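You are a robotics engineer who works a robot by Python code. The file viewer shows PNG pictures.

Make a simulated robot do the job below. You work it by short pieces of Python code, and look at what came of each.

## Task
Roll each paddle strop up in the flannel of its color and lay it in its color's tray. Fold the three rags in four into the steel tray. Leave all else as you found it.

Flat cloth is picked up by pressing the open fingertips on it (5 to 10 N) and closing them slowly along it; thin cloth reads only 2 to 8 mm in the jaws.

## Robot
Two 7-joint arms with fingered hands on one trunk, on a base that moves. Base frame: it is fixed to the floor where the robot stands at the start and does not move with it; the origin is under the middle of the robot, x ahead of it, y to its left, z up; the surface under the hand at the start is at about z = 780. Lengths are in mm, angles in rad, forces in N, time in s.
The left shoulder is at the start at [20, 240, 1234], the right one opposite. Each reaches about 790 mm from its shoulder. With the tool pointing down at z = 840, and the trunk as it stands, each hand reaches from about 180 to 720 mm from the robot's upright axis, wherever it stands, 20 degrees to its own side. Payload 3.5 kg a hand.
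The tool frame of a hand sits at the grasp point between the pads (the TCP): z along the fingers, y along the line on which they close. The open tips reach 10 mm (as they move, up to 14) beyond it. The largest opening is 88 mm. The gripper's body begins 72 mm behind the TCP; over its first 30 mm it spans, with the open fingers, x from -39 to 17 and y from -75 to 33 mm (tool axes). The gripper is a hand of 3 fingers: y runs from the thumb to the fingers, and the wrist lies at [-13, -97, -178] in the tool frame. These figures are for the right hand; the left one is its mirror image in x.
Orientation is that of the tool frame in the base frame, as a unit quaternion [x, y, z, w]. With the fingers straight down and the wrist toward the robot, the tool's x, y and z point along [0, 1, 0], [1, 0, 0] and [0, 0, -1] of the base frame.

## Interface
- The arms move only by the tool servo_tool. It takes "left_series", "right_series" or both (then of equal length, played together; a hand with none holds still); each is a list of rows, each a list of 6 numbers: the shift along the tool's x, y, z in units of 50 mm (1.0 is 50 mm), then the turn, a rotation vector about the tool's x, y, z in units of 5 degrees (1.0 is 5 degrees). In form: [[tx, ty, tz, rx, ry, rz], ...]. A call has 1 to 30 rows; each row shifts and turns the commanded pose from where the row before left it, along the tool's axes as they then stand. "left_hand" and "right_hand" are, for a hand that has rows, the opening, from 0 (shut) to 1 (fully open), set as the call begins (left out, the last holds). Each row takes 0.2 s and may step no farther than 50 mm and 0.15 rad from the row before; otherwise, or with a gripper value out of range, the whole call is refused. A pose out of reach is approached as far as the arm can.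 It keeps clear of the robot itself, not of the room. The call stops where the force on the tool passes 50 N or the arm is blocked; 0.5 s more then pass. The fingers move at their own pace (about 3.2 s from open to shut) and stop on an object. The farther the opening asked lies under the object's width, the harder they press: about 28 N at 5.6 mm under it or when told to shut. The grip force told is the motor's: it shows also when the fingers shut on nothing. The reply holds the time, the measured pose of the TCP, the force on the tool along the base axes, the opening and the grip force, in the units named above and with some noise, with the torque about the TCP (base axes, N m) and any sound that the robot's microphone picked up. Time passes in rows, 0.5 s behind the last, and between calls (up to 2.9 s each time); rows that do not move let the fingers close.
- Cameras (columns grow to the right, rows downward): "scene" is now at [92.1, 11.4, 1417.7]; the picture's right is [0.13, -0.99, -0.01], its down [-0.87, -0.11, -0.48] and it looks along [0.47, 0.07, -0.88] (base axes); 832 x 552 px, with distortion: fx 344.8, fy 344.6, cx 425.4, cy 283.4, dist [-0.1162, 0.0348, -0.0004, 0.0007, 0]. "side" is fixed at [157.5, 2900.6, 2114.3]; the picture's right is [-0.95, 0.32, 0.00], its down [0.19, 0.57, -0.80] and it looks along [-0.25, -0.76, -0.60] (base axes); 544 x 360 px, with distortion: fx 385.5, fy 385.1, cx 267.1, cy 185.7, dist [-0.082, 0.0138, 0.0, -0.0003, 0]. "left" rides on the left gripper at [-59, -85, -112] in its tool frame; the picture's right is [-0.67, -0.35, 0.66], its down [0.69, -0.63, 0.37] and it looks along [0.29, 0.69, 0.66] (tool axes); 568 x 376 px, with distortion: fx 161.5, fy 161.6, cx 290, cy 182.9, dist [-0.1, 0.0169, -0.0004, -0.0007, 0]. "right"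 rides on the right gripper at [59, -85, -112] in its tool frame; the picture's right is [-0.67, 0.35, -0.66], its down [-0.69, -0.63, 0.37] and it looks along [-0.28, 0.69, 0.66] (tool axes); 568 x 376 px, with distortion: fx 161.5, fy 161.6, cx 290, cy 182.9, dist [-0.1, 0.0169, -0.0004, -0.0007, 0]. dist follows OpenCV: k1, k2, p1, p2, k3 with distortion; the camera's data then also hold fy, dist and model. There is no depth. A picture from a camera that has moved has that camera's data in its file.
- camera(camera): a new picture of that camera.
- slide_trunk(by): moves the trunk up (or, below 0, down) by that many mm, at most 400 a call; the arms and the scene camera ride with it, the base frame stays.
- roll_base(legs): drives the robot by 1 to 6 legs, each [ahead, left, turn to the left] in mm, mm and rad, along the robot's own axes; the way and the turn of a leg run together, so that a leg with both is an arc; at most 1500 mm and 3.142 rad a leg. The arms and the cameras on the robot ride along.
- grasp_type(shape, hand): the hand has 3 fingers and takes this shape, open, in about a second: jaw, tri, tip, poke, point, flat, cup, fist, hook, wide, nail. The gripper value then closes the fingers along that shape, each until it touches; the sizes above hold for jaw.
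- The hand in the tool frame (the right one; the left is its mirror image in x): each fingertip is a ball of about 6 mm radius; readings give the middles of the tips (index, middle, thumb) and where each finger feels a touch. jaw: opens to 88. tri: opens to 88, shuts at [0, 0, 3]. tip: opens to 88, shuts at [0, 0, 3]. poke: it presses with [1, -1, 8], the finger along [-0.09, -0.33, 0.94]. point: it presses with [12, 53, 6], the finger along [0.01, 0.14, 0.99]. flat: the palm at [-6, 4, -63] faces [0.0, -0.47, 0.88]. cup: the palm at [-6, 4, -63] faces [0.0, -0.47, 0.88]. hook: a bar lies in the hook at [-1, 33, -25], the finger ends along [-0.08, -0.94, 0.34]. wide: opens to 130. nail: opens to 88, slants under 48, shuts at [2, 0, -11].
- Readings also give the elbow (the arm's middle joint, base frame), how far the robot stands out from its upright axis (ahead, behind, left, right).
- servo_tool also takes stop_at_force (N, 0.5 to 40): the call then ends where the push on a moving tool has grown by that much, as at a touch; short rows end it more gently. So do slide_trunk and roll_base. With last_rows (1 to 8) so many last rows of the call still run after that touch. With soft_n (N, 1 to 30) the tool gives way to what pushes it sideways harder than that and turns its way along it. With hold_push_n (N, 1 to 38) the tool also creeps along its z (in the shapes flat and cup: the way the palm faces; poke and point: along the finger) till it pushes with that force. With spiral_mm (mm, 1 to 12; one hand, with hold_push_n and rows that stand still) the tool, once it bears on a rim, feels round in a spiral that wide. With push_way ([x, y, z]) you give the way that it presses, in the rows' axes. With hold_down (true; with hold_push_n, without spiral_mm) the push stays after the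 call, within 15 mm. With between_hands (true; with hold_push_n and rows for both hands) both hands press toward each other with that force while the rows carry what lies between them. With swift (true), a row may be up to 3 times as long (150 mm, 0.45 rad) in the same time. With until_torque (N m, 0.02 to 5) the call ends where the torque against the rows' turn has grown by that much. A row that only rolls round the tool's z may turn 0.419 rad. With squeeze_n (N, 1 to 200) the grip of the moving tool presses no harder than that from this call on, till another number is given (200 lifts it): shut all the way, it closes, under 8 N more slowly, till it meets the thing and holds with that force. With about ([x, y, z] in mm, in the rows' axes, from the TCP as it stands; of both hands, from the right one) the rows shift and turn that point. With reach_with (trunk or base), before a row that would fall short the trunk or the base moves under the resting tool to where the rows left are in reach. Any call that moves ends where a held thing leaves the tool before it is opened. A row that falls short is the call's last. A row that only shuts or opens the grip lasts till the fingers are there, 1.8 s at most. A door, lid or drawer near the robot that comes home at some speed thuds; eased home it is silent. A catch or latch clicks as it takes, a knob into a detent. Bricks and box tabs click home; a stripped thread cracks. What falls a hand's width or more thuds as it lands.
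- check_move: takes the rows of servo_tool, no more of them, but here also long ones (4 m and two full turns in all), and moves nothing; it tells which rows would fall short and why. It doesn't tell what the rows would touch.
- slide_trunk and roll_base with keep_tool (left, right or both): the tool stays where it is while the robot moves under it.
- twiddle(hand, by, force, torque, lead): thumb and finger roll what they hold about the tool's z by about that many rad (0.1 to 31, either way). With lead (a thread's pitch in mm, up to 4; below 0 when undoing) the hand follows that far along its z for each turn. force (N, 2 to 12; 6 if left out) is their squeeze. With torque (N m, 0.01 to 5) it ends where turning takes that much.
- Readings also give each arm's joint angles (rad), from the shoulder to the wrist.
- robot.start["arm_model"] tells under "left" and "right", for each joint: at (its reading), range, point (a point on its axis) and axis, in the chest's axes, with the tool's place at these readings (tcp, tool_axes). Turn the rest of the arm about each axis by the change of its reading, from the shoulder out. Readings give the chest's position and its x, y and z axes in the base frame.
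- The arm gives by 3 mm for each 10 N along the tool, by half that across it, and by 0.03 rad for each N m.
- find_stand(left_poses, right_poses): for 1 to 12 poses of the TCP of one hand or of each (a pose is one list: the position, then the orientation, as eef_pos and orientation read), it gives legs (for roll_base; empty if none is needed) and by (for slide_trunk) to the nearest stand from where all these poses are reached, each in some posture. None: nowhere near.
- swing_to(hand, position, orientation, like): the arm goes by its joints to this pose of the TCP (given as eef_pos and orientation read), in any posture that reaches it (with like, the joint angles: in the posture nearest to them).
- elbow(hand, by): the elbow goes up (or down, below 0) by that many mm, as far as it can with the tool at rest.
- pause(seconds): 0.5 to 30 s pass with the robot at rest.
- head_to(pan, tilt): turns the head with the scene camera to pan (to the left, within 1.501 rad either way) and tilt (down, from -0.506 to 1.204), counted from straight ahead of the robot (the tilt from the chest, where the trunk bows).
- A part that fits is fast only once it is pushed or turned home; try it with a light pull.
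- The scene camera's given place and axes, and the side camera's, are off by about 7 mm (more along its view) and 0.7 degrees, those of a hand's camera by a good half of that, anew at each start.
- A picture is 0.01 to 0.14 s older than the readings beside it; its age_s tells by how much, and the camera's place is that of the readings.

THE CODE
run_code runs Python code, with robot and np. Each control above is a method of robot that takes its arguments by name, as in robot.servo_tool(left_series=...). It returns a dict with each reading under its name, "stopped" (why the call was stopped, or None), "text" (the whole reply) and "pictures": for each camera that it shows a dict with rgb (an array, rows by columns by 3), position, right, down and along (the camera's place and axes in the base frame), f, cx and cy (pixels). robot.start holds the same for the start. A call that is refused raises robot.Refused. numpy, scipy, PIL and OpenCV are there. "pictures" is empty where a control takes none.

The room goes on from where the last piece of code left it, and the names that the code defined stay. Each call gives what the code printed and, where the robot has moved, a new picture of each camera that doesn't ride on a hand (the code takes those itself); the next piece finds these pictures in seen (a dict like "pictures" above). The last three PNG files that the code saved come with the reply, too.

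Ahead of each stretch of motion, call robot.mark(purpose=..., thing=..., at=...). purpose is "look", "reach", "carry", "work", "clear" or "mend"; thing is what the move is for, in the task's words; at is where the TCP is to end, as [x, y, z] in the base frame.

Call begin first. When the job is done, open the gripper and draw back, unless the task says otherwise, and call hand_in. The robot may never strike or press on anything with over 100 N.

Request:
begin()

```text
The code runs in /workdir/runs/start0.
t: 0.0
left_eef_pos: [314.1, 455.1, 1020.8]
left_orientation: [0.708, 0.706, -0.001, 0.001]
left_ft_force: [0.0, 0.0, 0.0]
left_moment: [0.0, 0.0, 0.0]
left_grip_width: 87.4
left_grip_force: 0.0
left_shape: jaw
left_fingertips: [[-5.3, 48.7, 2.5], [9.4, 49.8, 2.3], [-0.3, -50.3, 0.7]]
left_joint angles: [-0.408, 1.025, 0.623, 2.264, 1.59, -1.567, 0.689]
left_elbow: [-52.0, 504.0, 1104.0]
right_eef_pos: [381.8, -212.1, 984.1]
right_orientation: [0.706, 0.708, 0.001, 0.001]
right_ft_force: [0.0, 0.0, 0.0]
right_moment: [0.0, 0.0, 0.0]
right_grip_width: 87.7
right_grip_force: 0.0
right_shape: jaw
right_fingertips: [[5.0, 48.9, 1.7], [-9.0, 49.6, 3.0], [0.2, -49.6, 1.9]]
right_joint angles: [0.22, -0.122, 0.065, 2.421, 0.836, -2.459, 0.852]
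right_elbow: [103.0, -201.0, 941.0]
trunk travel left (down, up): [-309.0, 146.0]
robot x, y, heading: [2.0, -1.5, -0.0]
stands out: [450.0, 230.0, 570.0, 300.0]
chest position: [-11.5, 1.6, 1233.2]
chest axes: [[0.9983, -0.0001, -0.0588], [0.0, 1.0, -0.0013], [0.0588, 0.0013, 0.9983]]
head pan, tilt: [0.131, 1.012]
at 0 s; pictures: scene, side
```

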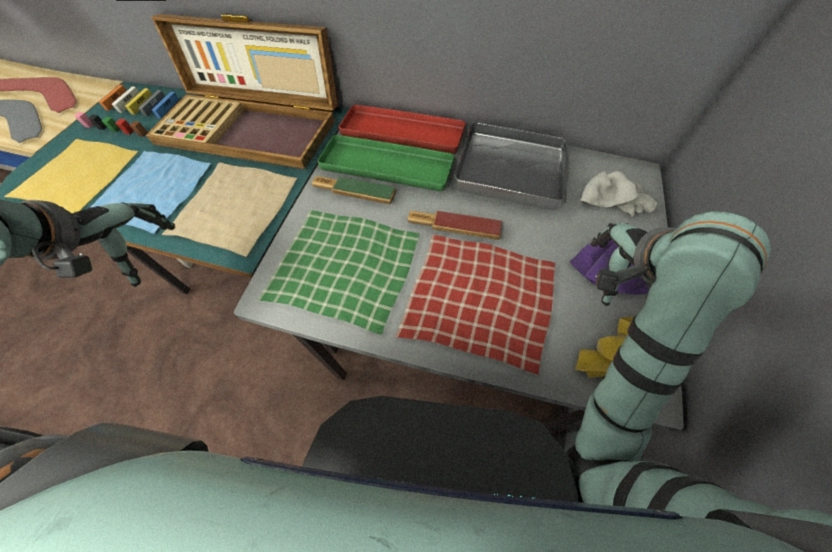

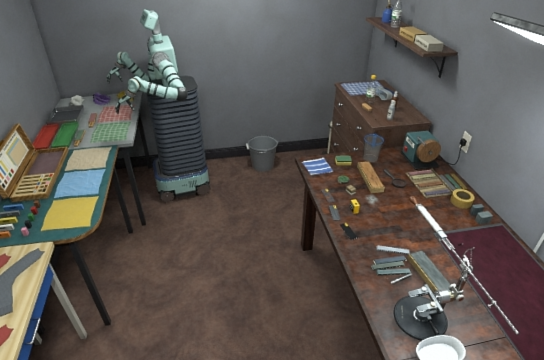

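```python
import numpy as np, cv2, os
from PIL import Image
from scipy.spatial.transform import Rotation as R
print(robot.start.keys())
for k,v in robot.start.items():
    if k not in ('pictures','text'): print(k, v)
print({k:{kk:(vv if kk!='rgb' else vv.shape) for kk,vv in v.items()} for k,v in robot.start['pictures'].items()})
def save(pic,name,s=2,crop=None):
    im=pic['rgb'] if isinstance(pic,dict) else pic
    if crop: im=im[crop[1]:crop[3],crop[0]:crop[2]]
    im=cv2.resize(np.ascontiguousarray(im),None,fx=s,fy=s,interpolation=cv2.INTER_CUBIC)
    Image.fromarray(im).save(name)
sc=robot.camera(camera='scene'); 
rc=robot.camera(camera='right'); lc=robot.camera(camera='left')
print(rc['text'])
save(sc['pictures']['scene'],'a.png',3,(220,80,720,440))
save(rc['pictures']['right'],'b.png',2)
save(lc['pictures']['left'],'c.png',2)
```

```text
dict_keys(['stopped', 'text', 't', 'left_eef_pos', 'left_orientation', 'left_ft_force', 'left_moment', 'left_grip_width', 'left_grip_force', 'left_shape', 'left_fingertips', 'left_joint angles', 'left_elbow', 'right_eef_pos', 'right_orientation', 'right_ft_force', 'right_moment', 'right_grip_width', 'right_grip_force', 'right_shape', 'right_fingertips', 'right_joint angles', 'right_elbow', 'trunk travel left (down, up)', 'robot x, y, heading', 'stands out', 'chest position', 'chest axes', 'head pan, tilt', 'pictures', 'arm_model'])
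stopped None
t 0.0
left_eef_pos [314.1, 455.1, 1020.8]
left_orientation [0.708, 0.706, -0.001, 0.001]
left_ft_force [0.0, 0.0, 0.0]
left_moment [0.0, 0.0, 0.0]
left_grip_width 87.4
left_grip_force 0.0
left_shape jaw
left_fingertips [[-5.3, 48.7, 2.5], [9.4, 49.8, 2.3], [-0.3, -50.3, 0.7]]
left_joint angles [-0.408, 1.025, 0.623, 2.264, 1.59, -1.567, 0.689]
left_elbow [-52.0, 504.0, 1104.0]
right_eef_pos [381.8, -212.1, 984.1]
right_orientation [0.706, 0.708, 0.001, 0.001]
right_ft_force [0.0, 0.0, 0.0]
right_moment [0.0, 0.0, 0.0]
right_grip_width 87.7
right_grip_force 0.0
right_shape jaw
right_fingertips [[5.0, 48.9, 1.7], [-9.0, 49.6, 3.0], [0.2, -49.6, 1.9]]
right_joint angles [0.22, -0.122, 0.065, 2.421, 0.836, -2.459, 0.852]
right_elbow [103.0, -201.0, 941.0]
trunk travel left (down, up) [-309.0, 146.0]
robot x, y, heading [2.0, -1.5, -0.0]
stands out [450.0, 230.0, 570.0, 300.0]
chest position [-11.5, 1.6, 1233.2]
chest axes [[0.9983, -0.0001, -0.0588], [0.0, 1.0, -0.0013], [0.0588, 0.0013, 0.9983]]
head pan, tilt [0.131, 1.012]
arm_model {'left': {'at': [-0.40876, 1.02486, 0.62343, 2.26369, 1.59034, -1.56713, 0.6901], 'range': [[-1.15192, 2.96706], [-0.40143, 2.56563], [-2.56563, 2.56563], [0.03491, 2.51327], [-2.86234, 2.86234], [-2.86234, 2.86234], [-3.00197, 3.00197]], 'point': [[39.0, 171.4, 1.4], [31.0, 238.3, 3.0], [4.2, 313.9, -38.5], [-32.5, 502.1, -130.7], [58.1, 508.0, -99.7], [229.4, 465.1, -18.5], [265.1, 465.1, -60.4]], 'axis': [[0.0003, -0.955, -0.2968], [0.9179, 0.118, -0.3788], [0.2972, -0.837, 0.4595], [0.3225, -0.3649, -0.8734], [-0.8813, 0.2209, -0.4178], [-0.7453, -0.6663, 0.0226], [-0.648, 0.0, 0.7617]], 'slides': [False, False, False, False, False, False, False], 'tcp': [336.6, 452.5, -190.3], 'tool_axes': [[0.002, 1.0, 0.0017], [0.9983, -0.0021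, 0.0591], [0.0591, 0.0016, -0.9983]]}, 'right': {'at': [0.21921, -0.12287, 0.06405, 2.42025, 0.83601, -2.45987, 0.8512], 'range': [[-1.15192, 2.96706], [-0.40143, 2.56563], [-2.56563, 2.56563], [0.03491, 2.51327], [-2.86234, 2.86234], [-2.86234, 2.86234], [-3.00197, 3.00197]], 'point': [[39.0, -174.6, 0.9], [43.3, -241.9, 1.3], [61.3, -230.1, -86.5], [131.6, -202.6, -285.4], [202.1, -209.0, -220.7], [298.8, -228.0, -53.1], [334.6, -227.8, -94.9]], 'axis': [[-0.0002, -0.9557, 0.2943], [-0.9759, -0.0641, -0.2086], [0.1991, 0.1302, -0.9713], [0.0267, -0.9915, -0.1275], [0.4974, -0.0974, 0.862], [0.8214, -0.5688, 0.0419], [0.65, 0.0033, -0.7599]], 'slides': [False, False, False, False, False, False, False], 'tcp': [406.5, -214.6, -224.6], 'tool_axes': [[-0.0024, 1.0, 0.0023], [0.9981, 0.0023, 0.0618], [0.0618, 0.0024, -0.9981]]}}
{'scene': {'position': array([  92.1,   11.4, 1417.7]), 'right': array([ 0.1296, -0.9915, -0.0064]), 'down': array([-0.8706, -0.1107, -0.4794]), 'along': array([ 0.4747,  0.0677, -0.8776]), 'f': 344.8, 'cx': 425.4, 'cy': 283.4, 'fy': 344.6, 'dist': array([-0.1162,  0.0348, -0.0004,  0.0007,  0.    ]), 'model': 'radial', 'age_s': 0.039, 'rgb': (552, 832, 3)}, 'right': {'position': array([ 296. , -153.6, 1096.4]), 'right': array([ 0.349 , -0.6694,  0.6559]), 'down': array([-0.6269, -0.6869, -0.3675]), 'along': array([ 0.6966, -0.283 , -0.6594]), 'f': 161.5, 'cx': 290.0, 'cy': 182.9, 'fy': 161.6, 'dist': array([-0.1   ,  0.0169, -0.0004, -0.0007,  0.    ]), 'model': 'radial', 'age_s': 0.027, 'rgb': (376, 568, 3)}, 'left': {'position': array([ 228. ,  396.2, 1133.6]), 'right': array([-0.3501, -0.6695, -0.6551]), 'down': array([-0.6286,  0.6864, -0.3656]), 'along': array([ 0.6945,  0.2838, -0.6612]), 'f': 161.5, 'cx': 290.0, 'cy': 182.9, 'fy': 161.6, 'dist':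 array([-0.1   ,  0.0169, -0.0004, -0.0007,  0.    ]), 'model': 'radial', 'age_s': 0.039, 'rgb': (376, 568, 3)}, 'side': {'position': array([ 157.5, 2900.6, 2114.3]), 'right': array([-0.948 ,  0.3182,  0.    ]), 'down': array([ 0.1915,  0.5706, -0.7986]), 'along': array([-0.2541, -0.7571, -0.6019]), 'f': 385.5, 'cx': 267.1, 'cy': 185.7, 'fy': 385.1, 'dist': array([-0.082 ,  0.0138,  0.    , -0.0003,  0.    ]), 'model': 'radial', 'age_s': 0.065, 'rgb': (360, 544, 3)}}
taken
at 0 s; pictures: a.png, b.png, c.png
```

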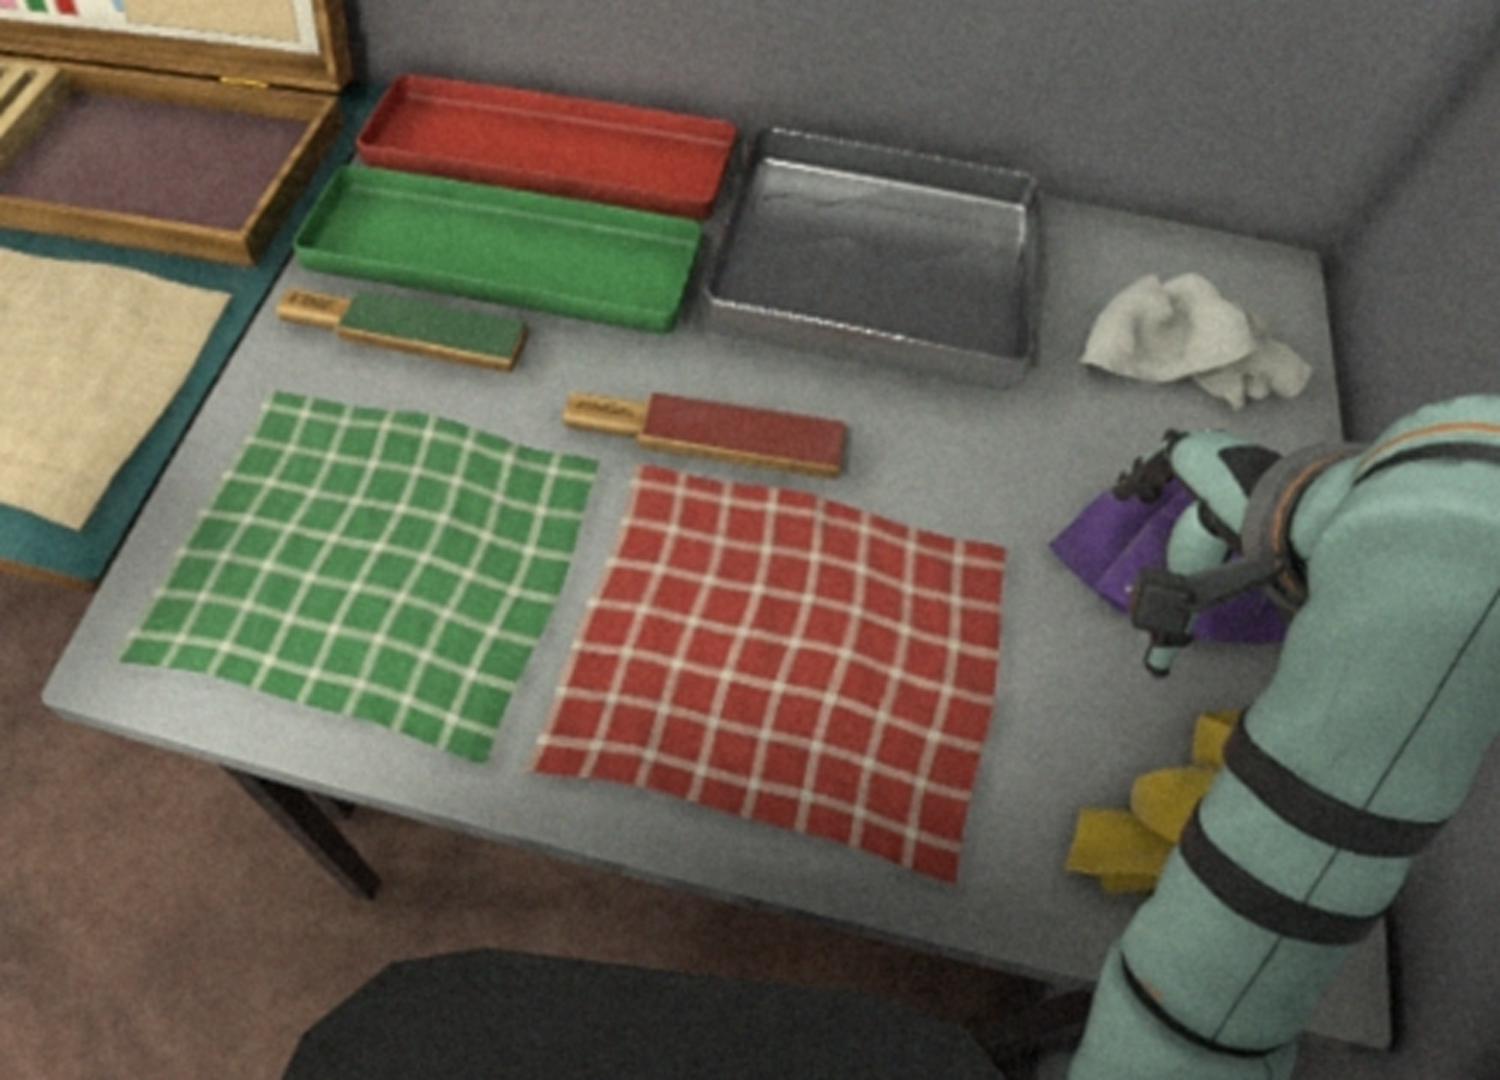

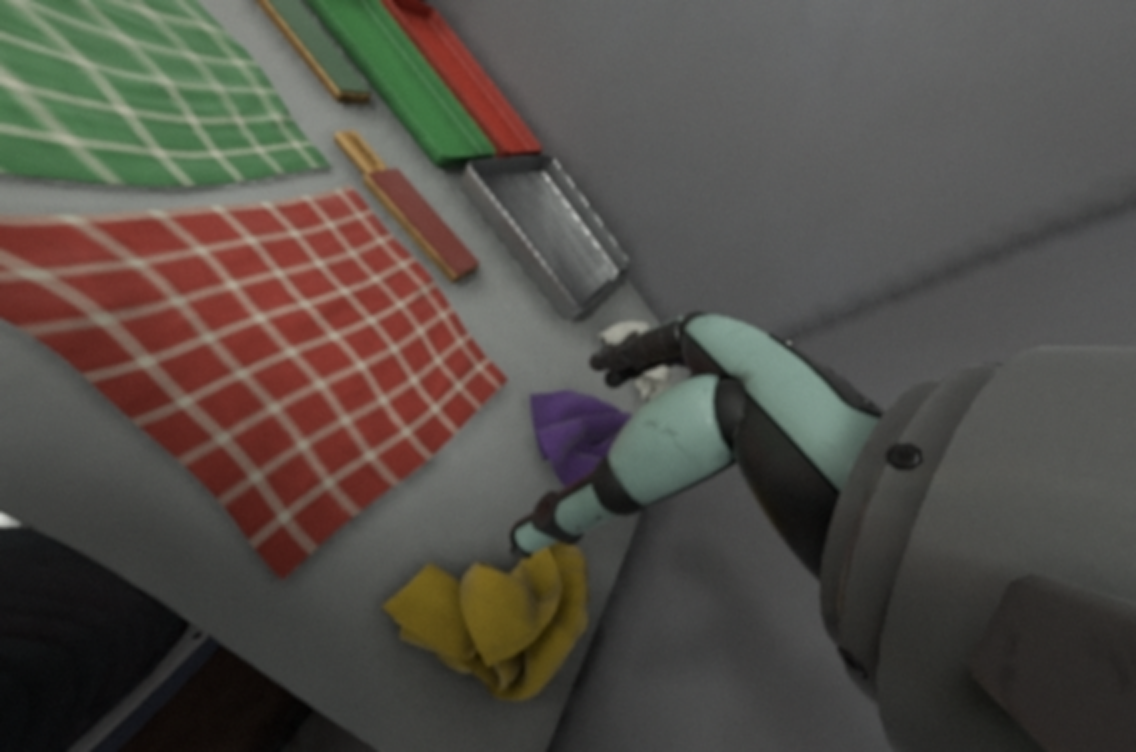

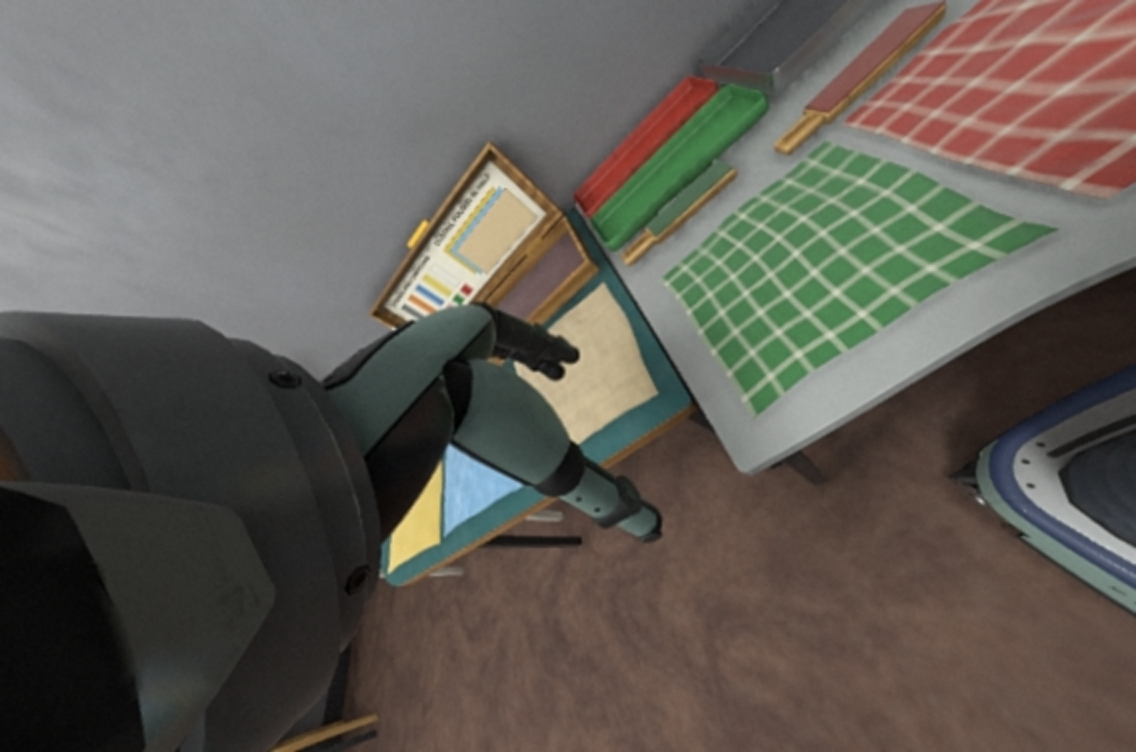

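```python
def Kd(p):
    return np.array([[p['f'],0,p['cx']],[0,p.get('fy',p['f']),p['cy']],[0,0,1.]]), np.array(p.get('dist',np.zeros(5)),float)
def Rc(p): return np.array([p['right'],p['down'],p['along']])
def ray(p,u,v):
    K,d=Kd(p)
    x=cv2.undistortPointsIter(np.array([[[u,v]]],float),K,d,None,None,(cv2.TERM_CRITERIA_COUNT|cv2.TERM_CRITERIA_EPS,100,1e-9))[0,0]
    r=Rc(p).T@np.array([x[0],x[1],1.]); return r/np.linalg.norm(r)
def hit(p,u,v,z=780):
    r=ray(p,u,v); o=np.array(p['position']); return o+r*(z-o[2])/r[2]
def proj(p,P):
    P=np.asarray(P,float); K,d=Kd(p)
    c=(P-np.array(p['position']))@Rc(p).T
    x=c[...,0]/c[...,2]; y=c[...,1]/c[...,2]; r2=x*x+y*y
    k=1+d[0]*r2+d[1]*r2**2+d[4]*r2**3
    xd=x*k+2*d[2]*x*y+d[3]*(r2+2*x*x); yd=y*k+d[2]*(r2+2*y*y)+2*d[3]*x*y
    uv=np.stack([K[0,0]*xd+K[0,2],K[1,1]*yd+K[1,2]],-1)
    uv[(c[...,2]<=1)|(r2>9)]=-1e4
    return uv
def tri(obs):
    A=np.zeros((3,3));b=np.zeros(3)
    for p,u,v in obs:
        r=ray(p,u,v);M=np.eye(3)-np.outer(r,r);A+=M;b+=M@np.array(p['position'])
    X=np.linalg.solve(A,b)
    return X,[float(np.linalg.norm(np.cross(X-p['position'],ray(p,u,v)))) for p,u,v in obs]
def top(p,name=None,xr=(150,850),yr=(-560,480),z=780,s=1.4,grid=50,marks=None,gain=1.0):
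    H=int((xr[1]-xr[0])*s);W=int((yr[1]-yr[0])*s)
    X=xr[1]-np.arange(H)/s;Y=yr[1]-np.arange(W)/s
    XX,YY=np.meshgrid(X,Y,indexing='ij')
    uv=proj(p,np.stack([XX,YY,np.full_like(XX,z)],-1)).astype(np.float32)
    im=cv2.remap(p['rgb'],uv[...,0],uv[...,1],cv2.INTER_CUBIC)
    im=np.clip(im.astype(float)*gain,0,255).astype(np.uint8)
    if grid:
        o=im.copy()
        for x in range(int(np.ceil(xr[0]/grid))*grid,int(xr[1])+1,grid):
            r=int((xr[1]-x)*s);cv2.line(o,(0,r),(W,r),(255,255,255),1)
        for y in range(int(np.ceil(yr[0]/grid))*grid,int(yr[1])+1,grid):
            c=int((yr[1]-y)*s);cv2.line(o,(c,0),(c,H),(255,255,255),1)
        im=cv2.addWeighted(o,0.25,im,0.75,0)
        for x in range(int(np.ceil(xr[0]/grid))*grid,int(xr[1])+1,grid):
            r=int((xr[1]-x)*s);cv2.putText(im,str(x),(2,r-2),0,0.45,(255,255,0),1)
        for y in range(int(np.ceil(yr[0]/grid))*grid,int(yr[1])+1,grid):
            c=int((yr[1]-y)*s);cv2.putText(im,str(y),(c+2,12),0,0.45,(255,255,0),1)
    if marks is not None:
        for m in marks: cv2.circle(im,(int((yr[1]-m[1])*s),int((xr[1]-m[0])*s)),4,(0,255,255),1)
    if name: Image.fromarray(im).save(name)
    return im
S0=sc['pictures']['scene'];R0=rc['pictures']['right'];L0=lc['pictures']['left']
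top(S0,'a.png');top(R0,'b.png');top(L0,'c.png');
```

```text
at 0 s; pictures: a.png, b.png, c.png
```

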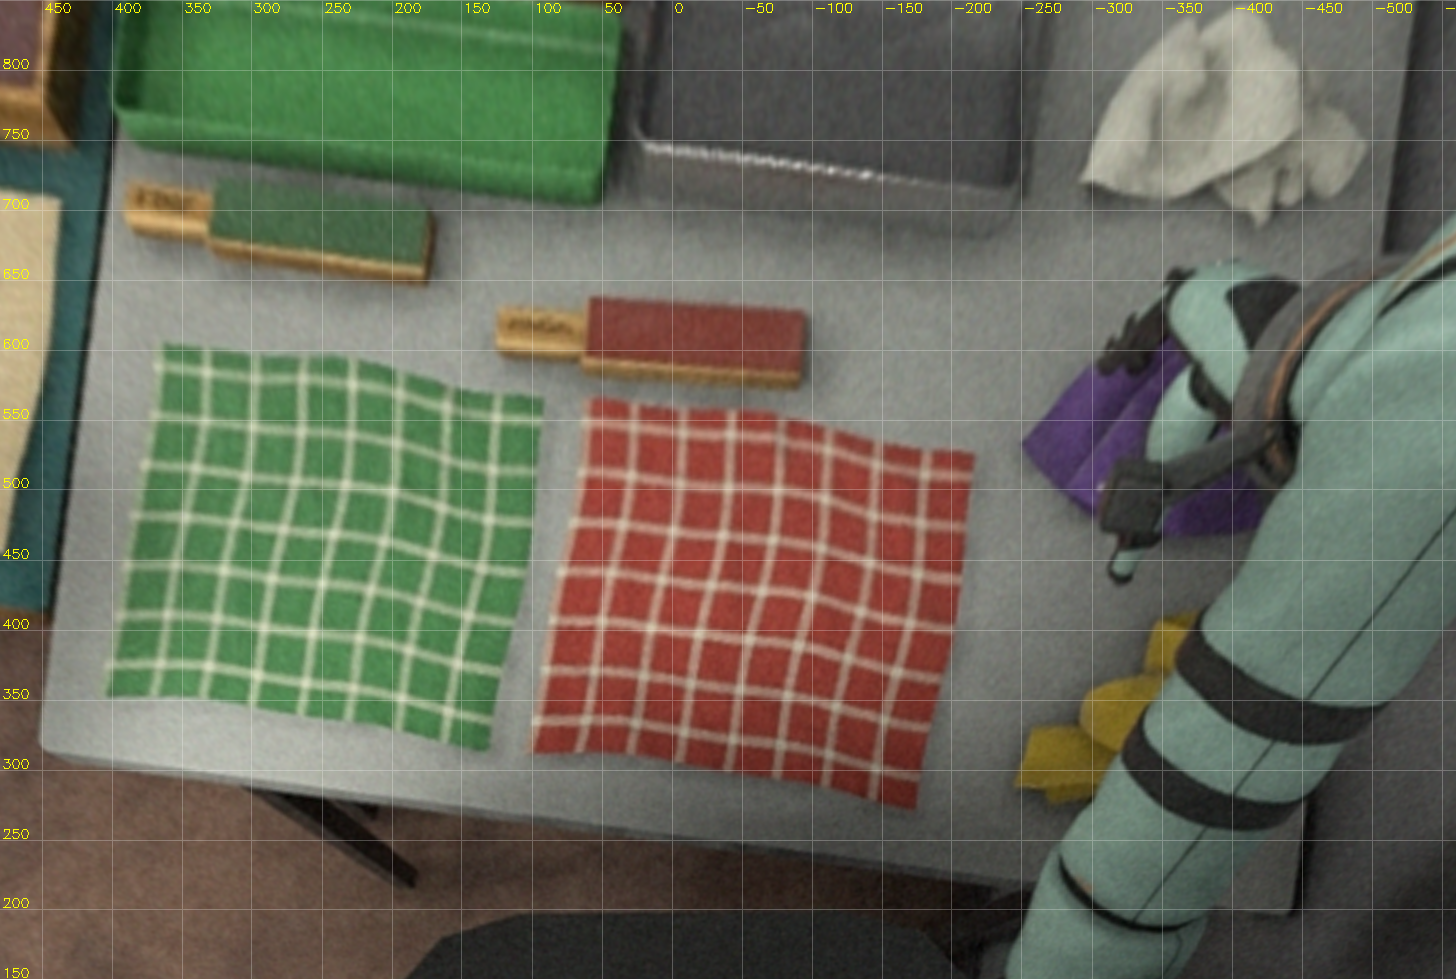

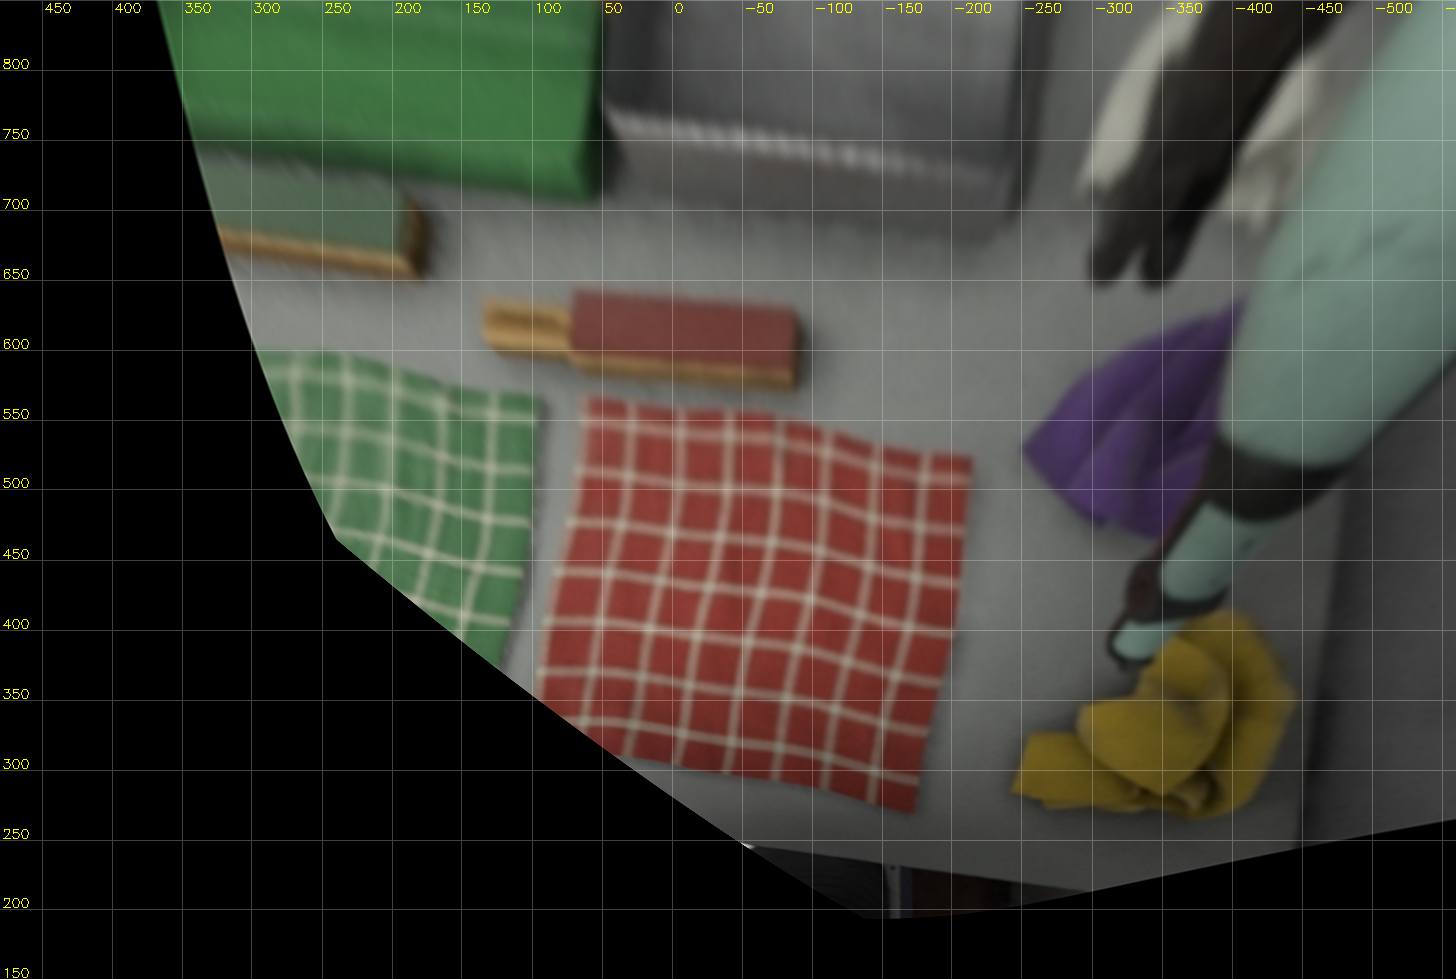

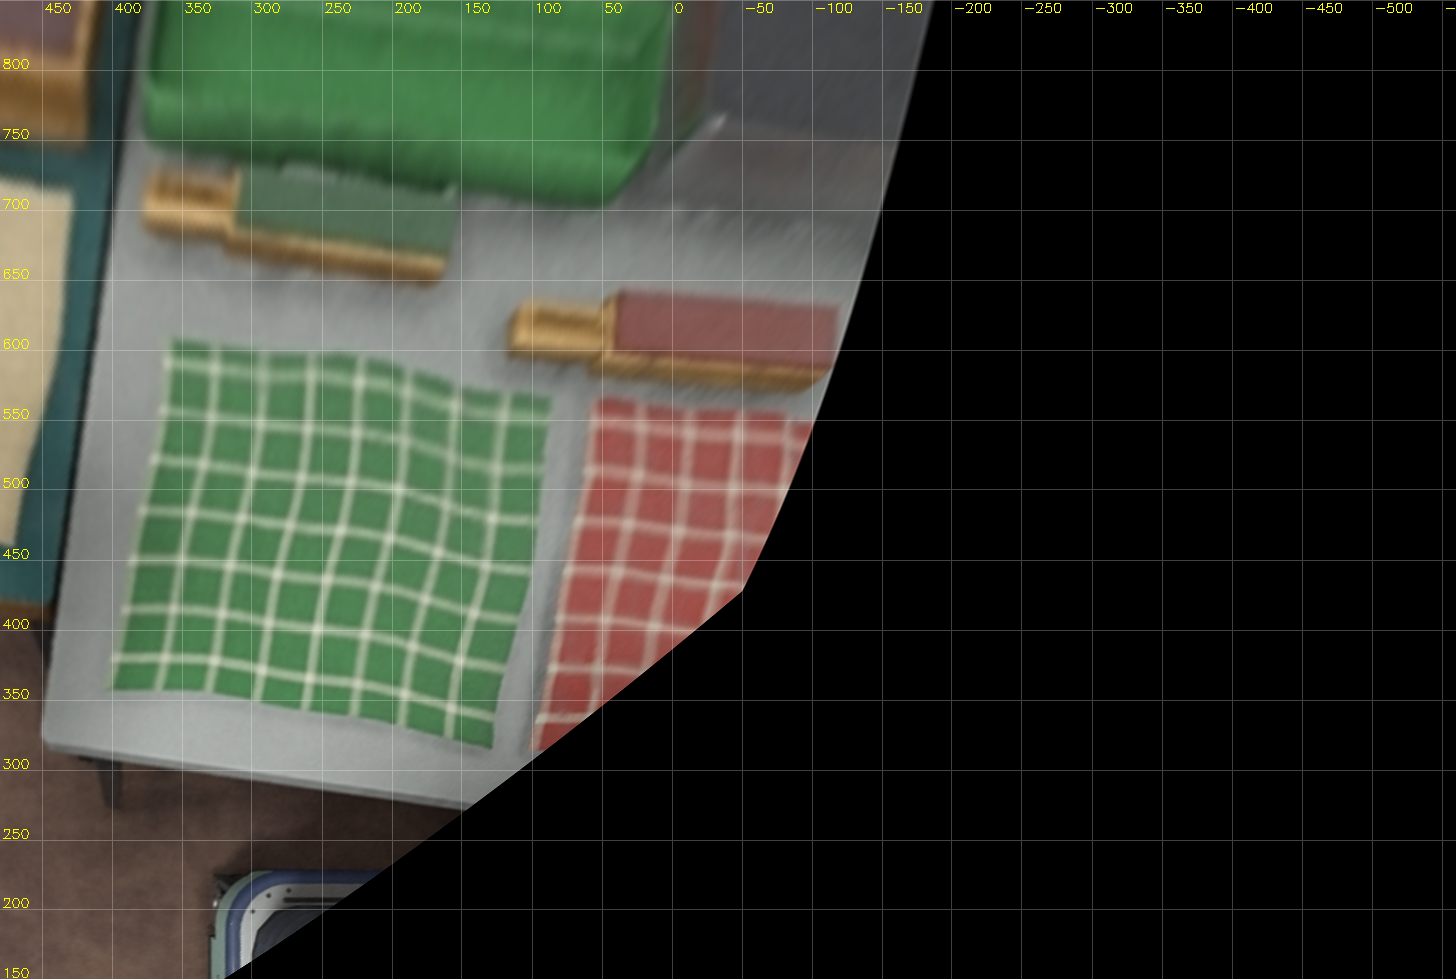

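```python
top(S0,'a.png',xr=(500,1100),yr=(-600,480),s=1.4)
save(S0,'b.png',6,(300,90,580,250))
sd=robot.camera(camera='side')['pictures']['side']
save(sd,'c.png',6,(0,0,230,200))
```

```text
at 0 s; pictures: a.png, b.png, c.png
```

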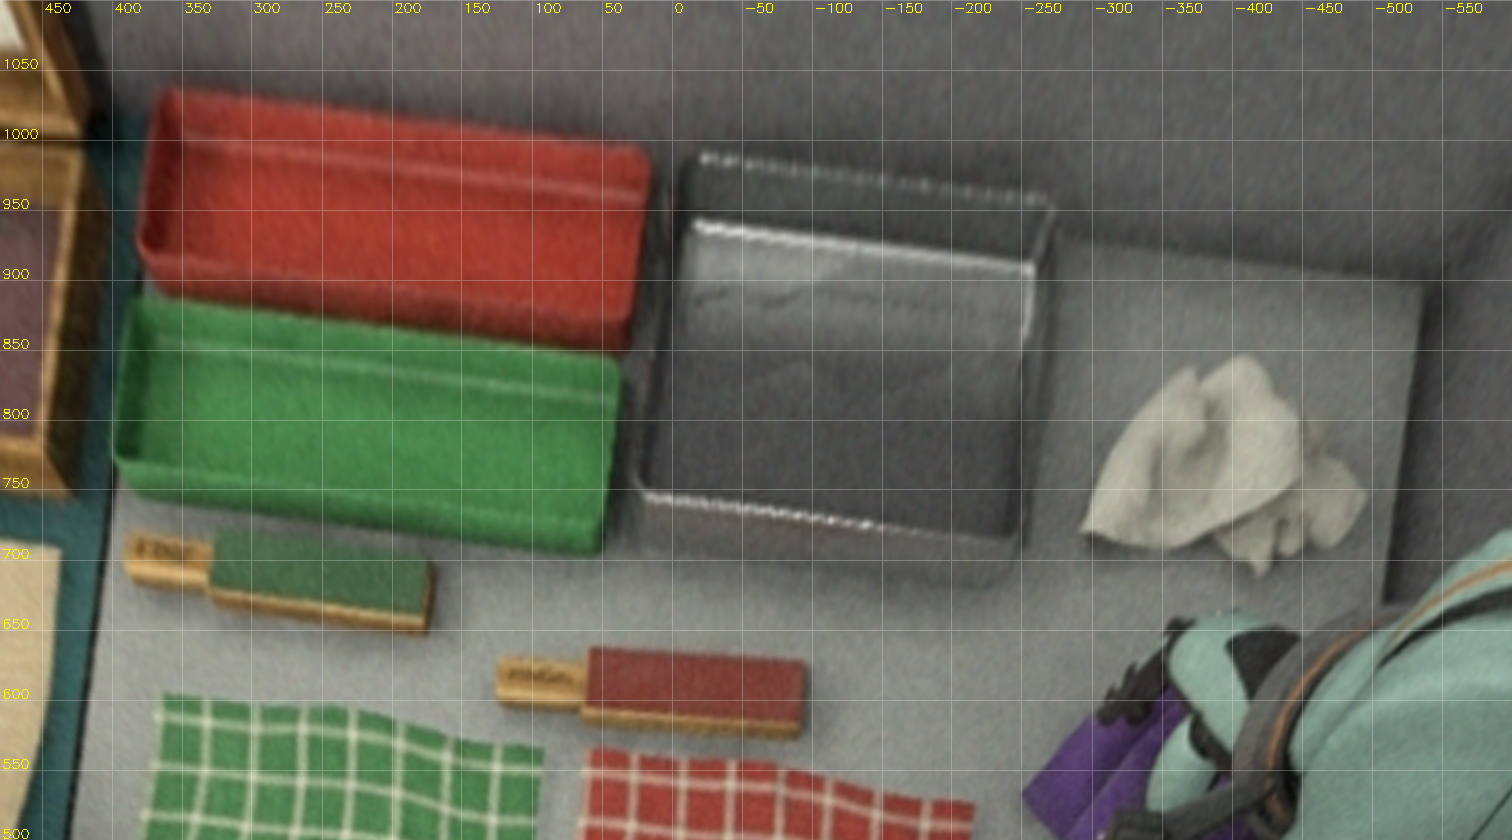

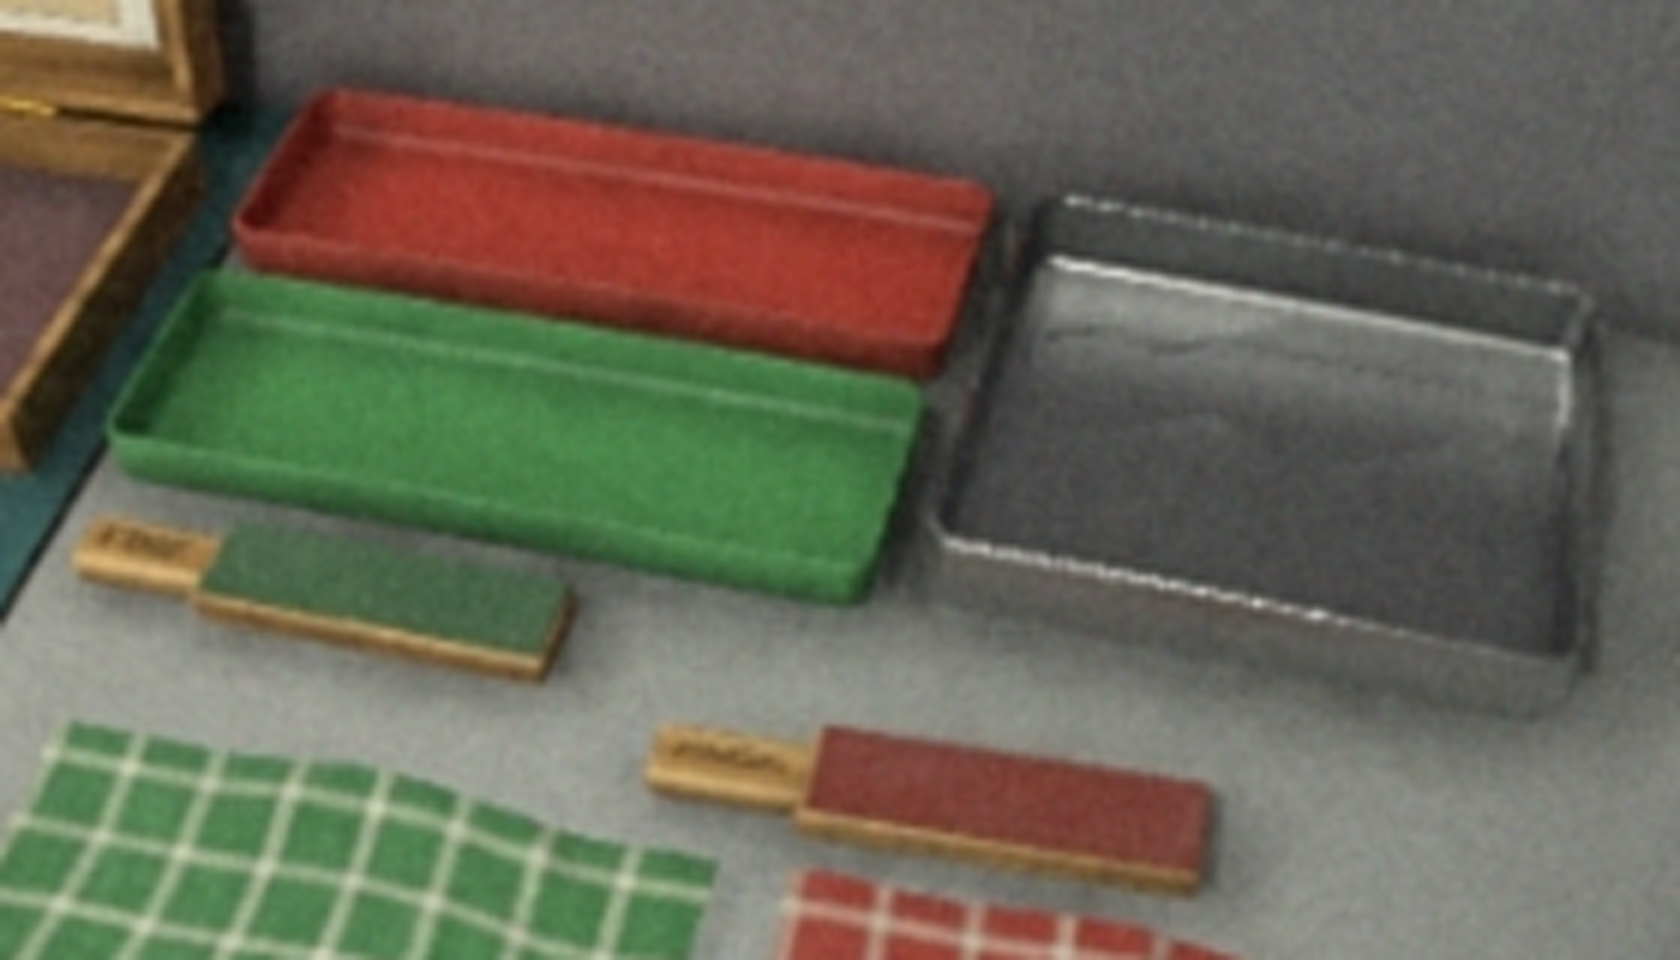

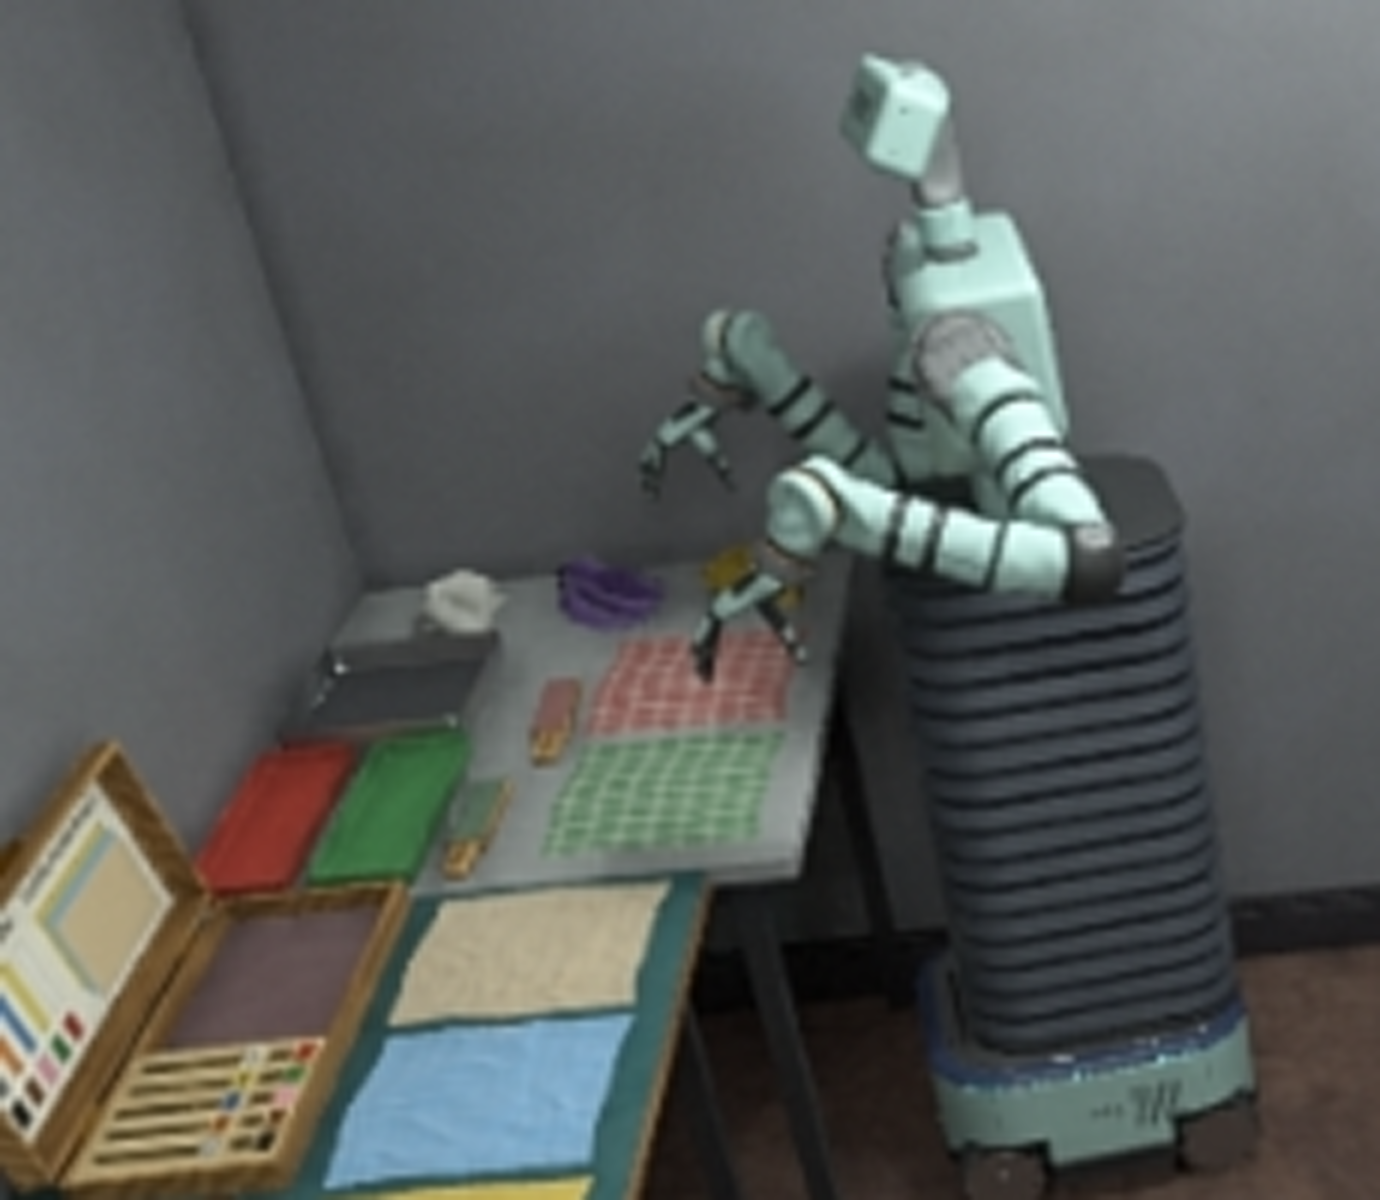

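```python
TH=np.radians(-7.6)
def ori(yaw=0.,pitch=0.,roll=0.):
    # yaw (deg): heading of tool y (thumb->fingers); pitch>0: fingers point forward; roll about heading axis
    B=np.array([[0,1,0],[1,0,0],[0,0,-1.]]).T
    return (R.from_euler('z',yaw,degrees=True)*R.from_euler('x',roll,degrees=True)*R.from_euler('y',-pitch,degrees=True)).as_matrix()@B
def pose(p,M): return [float(a) for a in p]+[float(a) for a in R.from_matrix(M).as_quat()]
for nm,p in [('red tray',(920,195,810)),('green tray',(790,215,810)),('steel',(815,-125,800)),('white',(720,-300,785)),('gstrop',(685,260,790))]:
    for pit in (0,20,40):
        for h in ('left','right'):
            if (h=='left')!=(p[1]>0): continue
            r=robot.find_stand(**{h+'_poses':[pose(p,ori(-7.6,pit))]})
            print(nm,pit,h,r if not isinstance(r,dict) else r.get('text'))
```

```text
red tray 0 left legs: [[150.0, 75.0, 0.0], [0.0, 0.0, -0.524]]
by: -200.0
red tray 20 left legs: [[150.0, 0.0, 0.0], [0.0, 0.0, -0.262]]
by: -200.0
red tray 40 left legs: [[150.0, 0.0, 0.0], [0.0, 0.0, -0.262]]
by: -200.0
green tray 0 left legs: [[150.0, 0.0, 0.0]]
by: -200.0
green tray 20 left legs: [[75.0, 0.0, 0.0]]
by: -200.0
green tray 40 left legs: []
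by: -300.0
steel 0 right legs: [[150.0, 75.0, 0.0]]
by: -200.0
steel 20 right legs: [[150.0, 0.0, 0.0]]
by: -200.0
steel 40 right legs: [[75.0, 75.0, 0.0]]
by: -200.0
white 0 right legs: [[75.0, 0.0, 0.0]]
by: -200.0
white 20 right legs: []
by: -200.0
white 40 right legs: []
by: -200.0
gstrop 0 left legs: []
by: -300.0
gstrop 20 left legs: []
by: -200.0
gstrop 40 left legs: []
by: -200.0
at 0 s; pictures: scene, side
```

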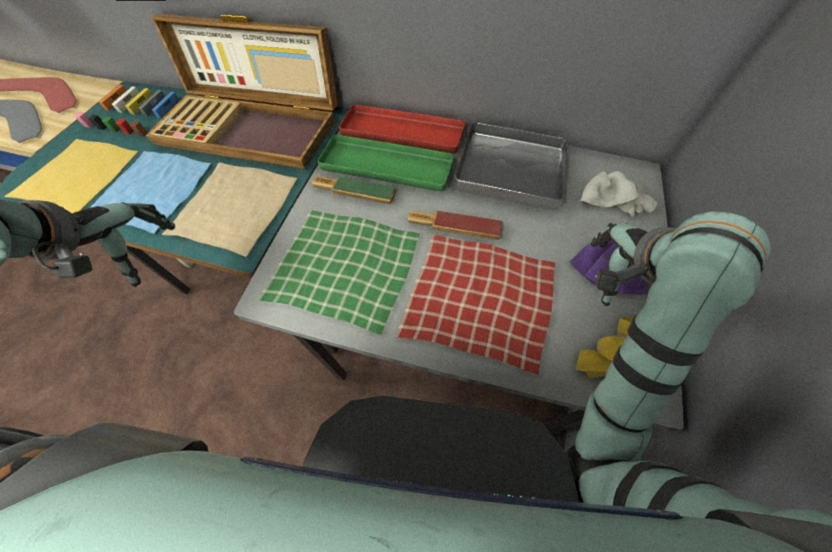

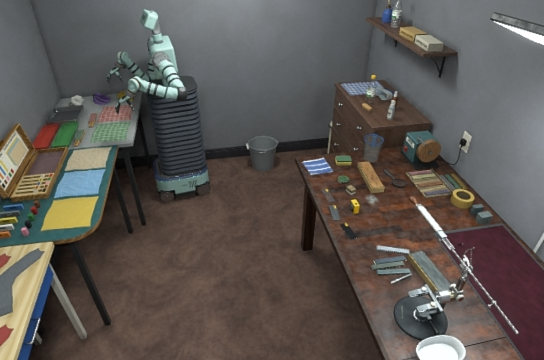

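```python
SD=sd
# column top outline in the scene picture at several heights
for z in (850,900,950,1000):
    print(z,[hit(S0,u,v,z).round() .tolist() for u,v in [(352,400),(383,396),(520,415),(545,424),(318,432),(562,455)]])
for z in (850,900,950,1000):
    print(z,[hit(SD,u/6,v/6,z).round().tolist() for u,v in [(890,575),(1180,510),(1130,455)]])
for z in (150,200,250,300):
    print(z,[hit(L0,u/2,v/2,z).round().tolist() for u,v in [(975,470),(1136,365),(1136,612)]],[hit(SD,u/6,v/6,z).round().tolist() for u,v in [(925,1000),(970,1085),(1245,1010)]])
# table leg foot
print(hit(S0,345,378,0),hit(S0,298,337,740))
# strop top corners
def sc6(u,v): return 300+(u+.5)/6-.5,90+(v+.5)/6-.5
def h2(u,v): return (u+.5)/2-.5,(v+.5)/2-.5
print(tri([(S0,*sc6(822,728)),(R0,*h2(396,168)),(L0,*h2(805,108))]))
print(tri([(S0,*sc6(1210,783)),(R0,*h2(477,259)),(L0,*h2(908,8))]))
print(tri([(S0,*sc6(1197,872)),(R0,*h2(455,275)),(L0,*h2(940,3))]))
print(tri([(S0,*sc6(802,810)),(R0,*h2(369,175)),(L0,*h2(828,112))]))
save(R0,'a.png',8,(120,0,330,170));save(L0,'b.png',8,(280,0,490,150))
```

```text
850 [[172.0, 145.0, 850.0], [185.0, 96.0, 850.0], [183.0, -124.0, 850.0], [173.0, -164.0, 850.0], [115.0, 187.0, 850.0], [130.0, -190.0, 850.0]]
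900 [[165.0, 133.0, 900.0], [177.0, 89.0, 900.0], [175.0, -112.0, 900.0], [166.0, -148.0, 900.0], [113.0, 172.0, 900.0], [126.0, -172.0, 900.0]]
950 [[158.0, 121.0, 950.0], [169.0, 81.0, 950.0], [167.0, -100.0, 950.0], [159.0, -133.0, 950.0], [111.0, 156.0, 950.0], [123.0, -154.0, 950.0]]
1000 [[151.0, 110.0, 1000.0], [161.0, 74.0, 1000.0], [159.0, -88.0, 1000.0], [152.0, -118.0, 1000.0], [109.0, 141.0, 1000.0], [120.0, -137.0, 1000.0]]
850 [[146.0, -131.0, 850.0], [-262.0, -221.0, 850.0], [-229.0, -457.0, 850.0]]
900 [[146.0, -11.0, 900.0], [-246.0, -97.0, 900.0], [-214.0, -324.0, 900.0]]
950 [[147.0, 108.0, 950.0], [-229.0, 26.0, 950.0], [-198.0, -191.0, 950.0]]
1000 [[147.0, 228.0, 1000.0], [-213.0, 150.0, 1000.0], [-183.0, -58.0, 1000.0]]
150 [[205.0, 163.0, 150.0], [227.0, -129.0, 150.0], [-2.0, 210.0, 150.0]] [[214.0, -172.0, 150.0], [172.0, 73.0, 150.0], [-245.0, 12.0, 150.0]]
200 [[206.0, 174.0, 200.0], [227.0, -102.0, 200.0], [10.0, 219.0, 200.0]] [[212.0, -94.0, 200.0], [171.0, 145.0, 200.0], [-235.0, 85.0, 200.0]]
250 [[208.0, 186.0, 250.0], [227.0, -76.0, 250.0], [22.0, 229.0, 250.0]] [[211.0, -16.0, 250.0], [171.0, 217.0, 250.0], [-224.0, 159.0, 250.0]]
300 [[209.0, 198.0, 300.0], [227.0, -49.0, 300.0], [33.0, 238.0, 300.0]] [[209.0, 62.0, 300.0], [171.0, 289.0, 300.0], [-214.0, 232.0, 300.0]]
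[374.55671078 392.93409199   0.        ] [297.1067217  313.28924941 740.        ]
(array([620.51464867,  57.34756973, 798.24647698]), [1.0180854926111191, 1.097324751602633, 1.3871106681082905])
(array([607.08398638, -89.19378654, 802.2454059 ]), [2.8596619161330525, 1.8093753384409224, 2.8819625883846824])
(array([570.91183827, -87.14904979, 796.88815583]), [0.9402055508703362, 2.2431766396567685, 1.9475106362978936])
(array([581.69650292,  59.74803642, 796.97833941]), [1.706941156904193, 1.4024683015216965, 0.7351968303648647])
at 0 s; pictures: a.png, b.png
```

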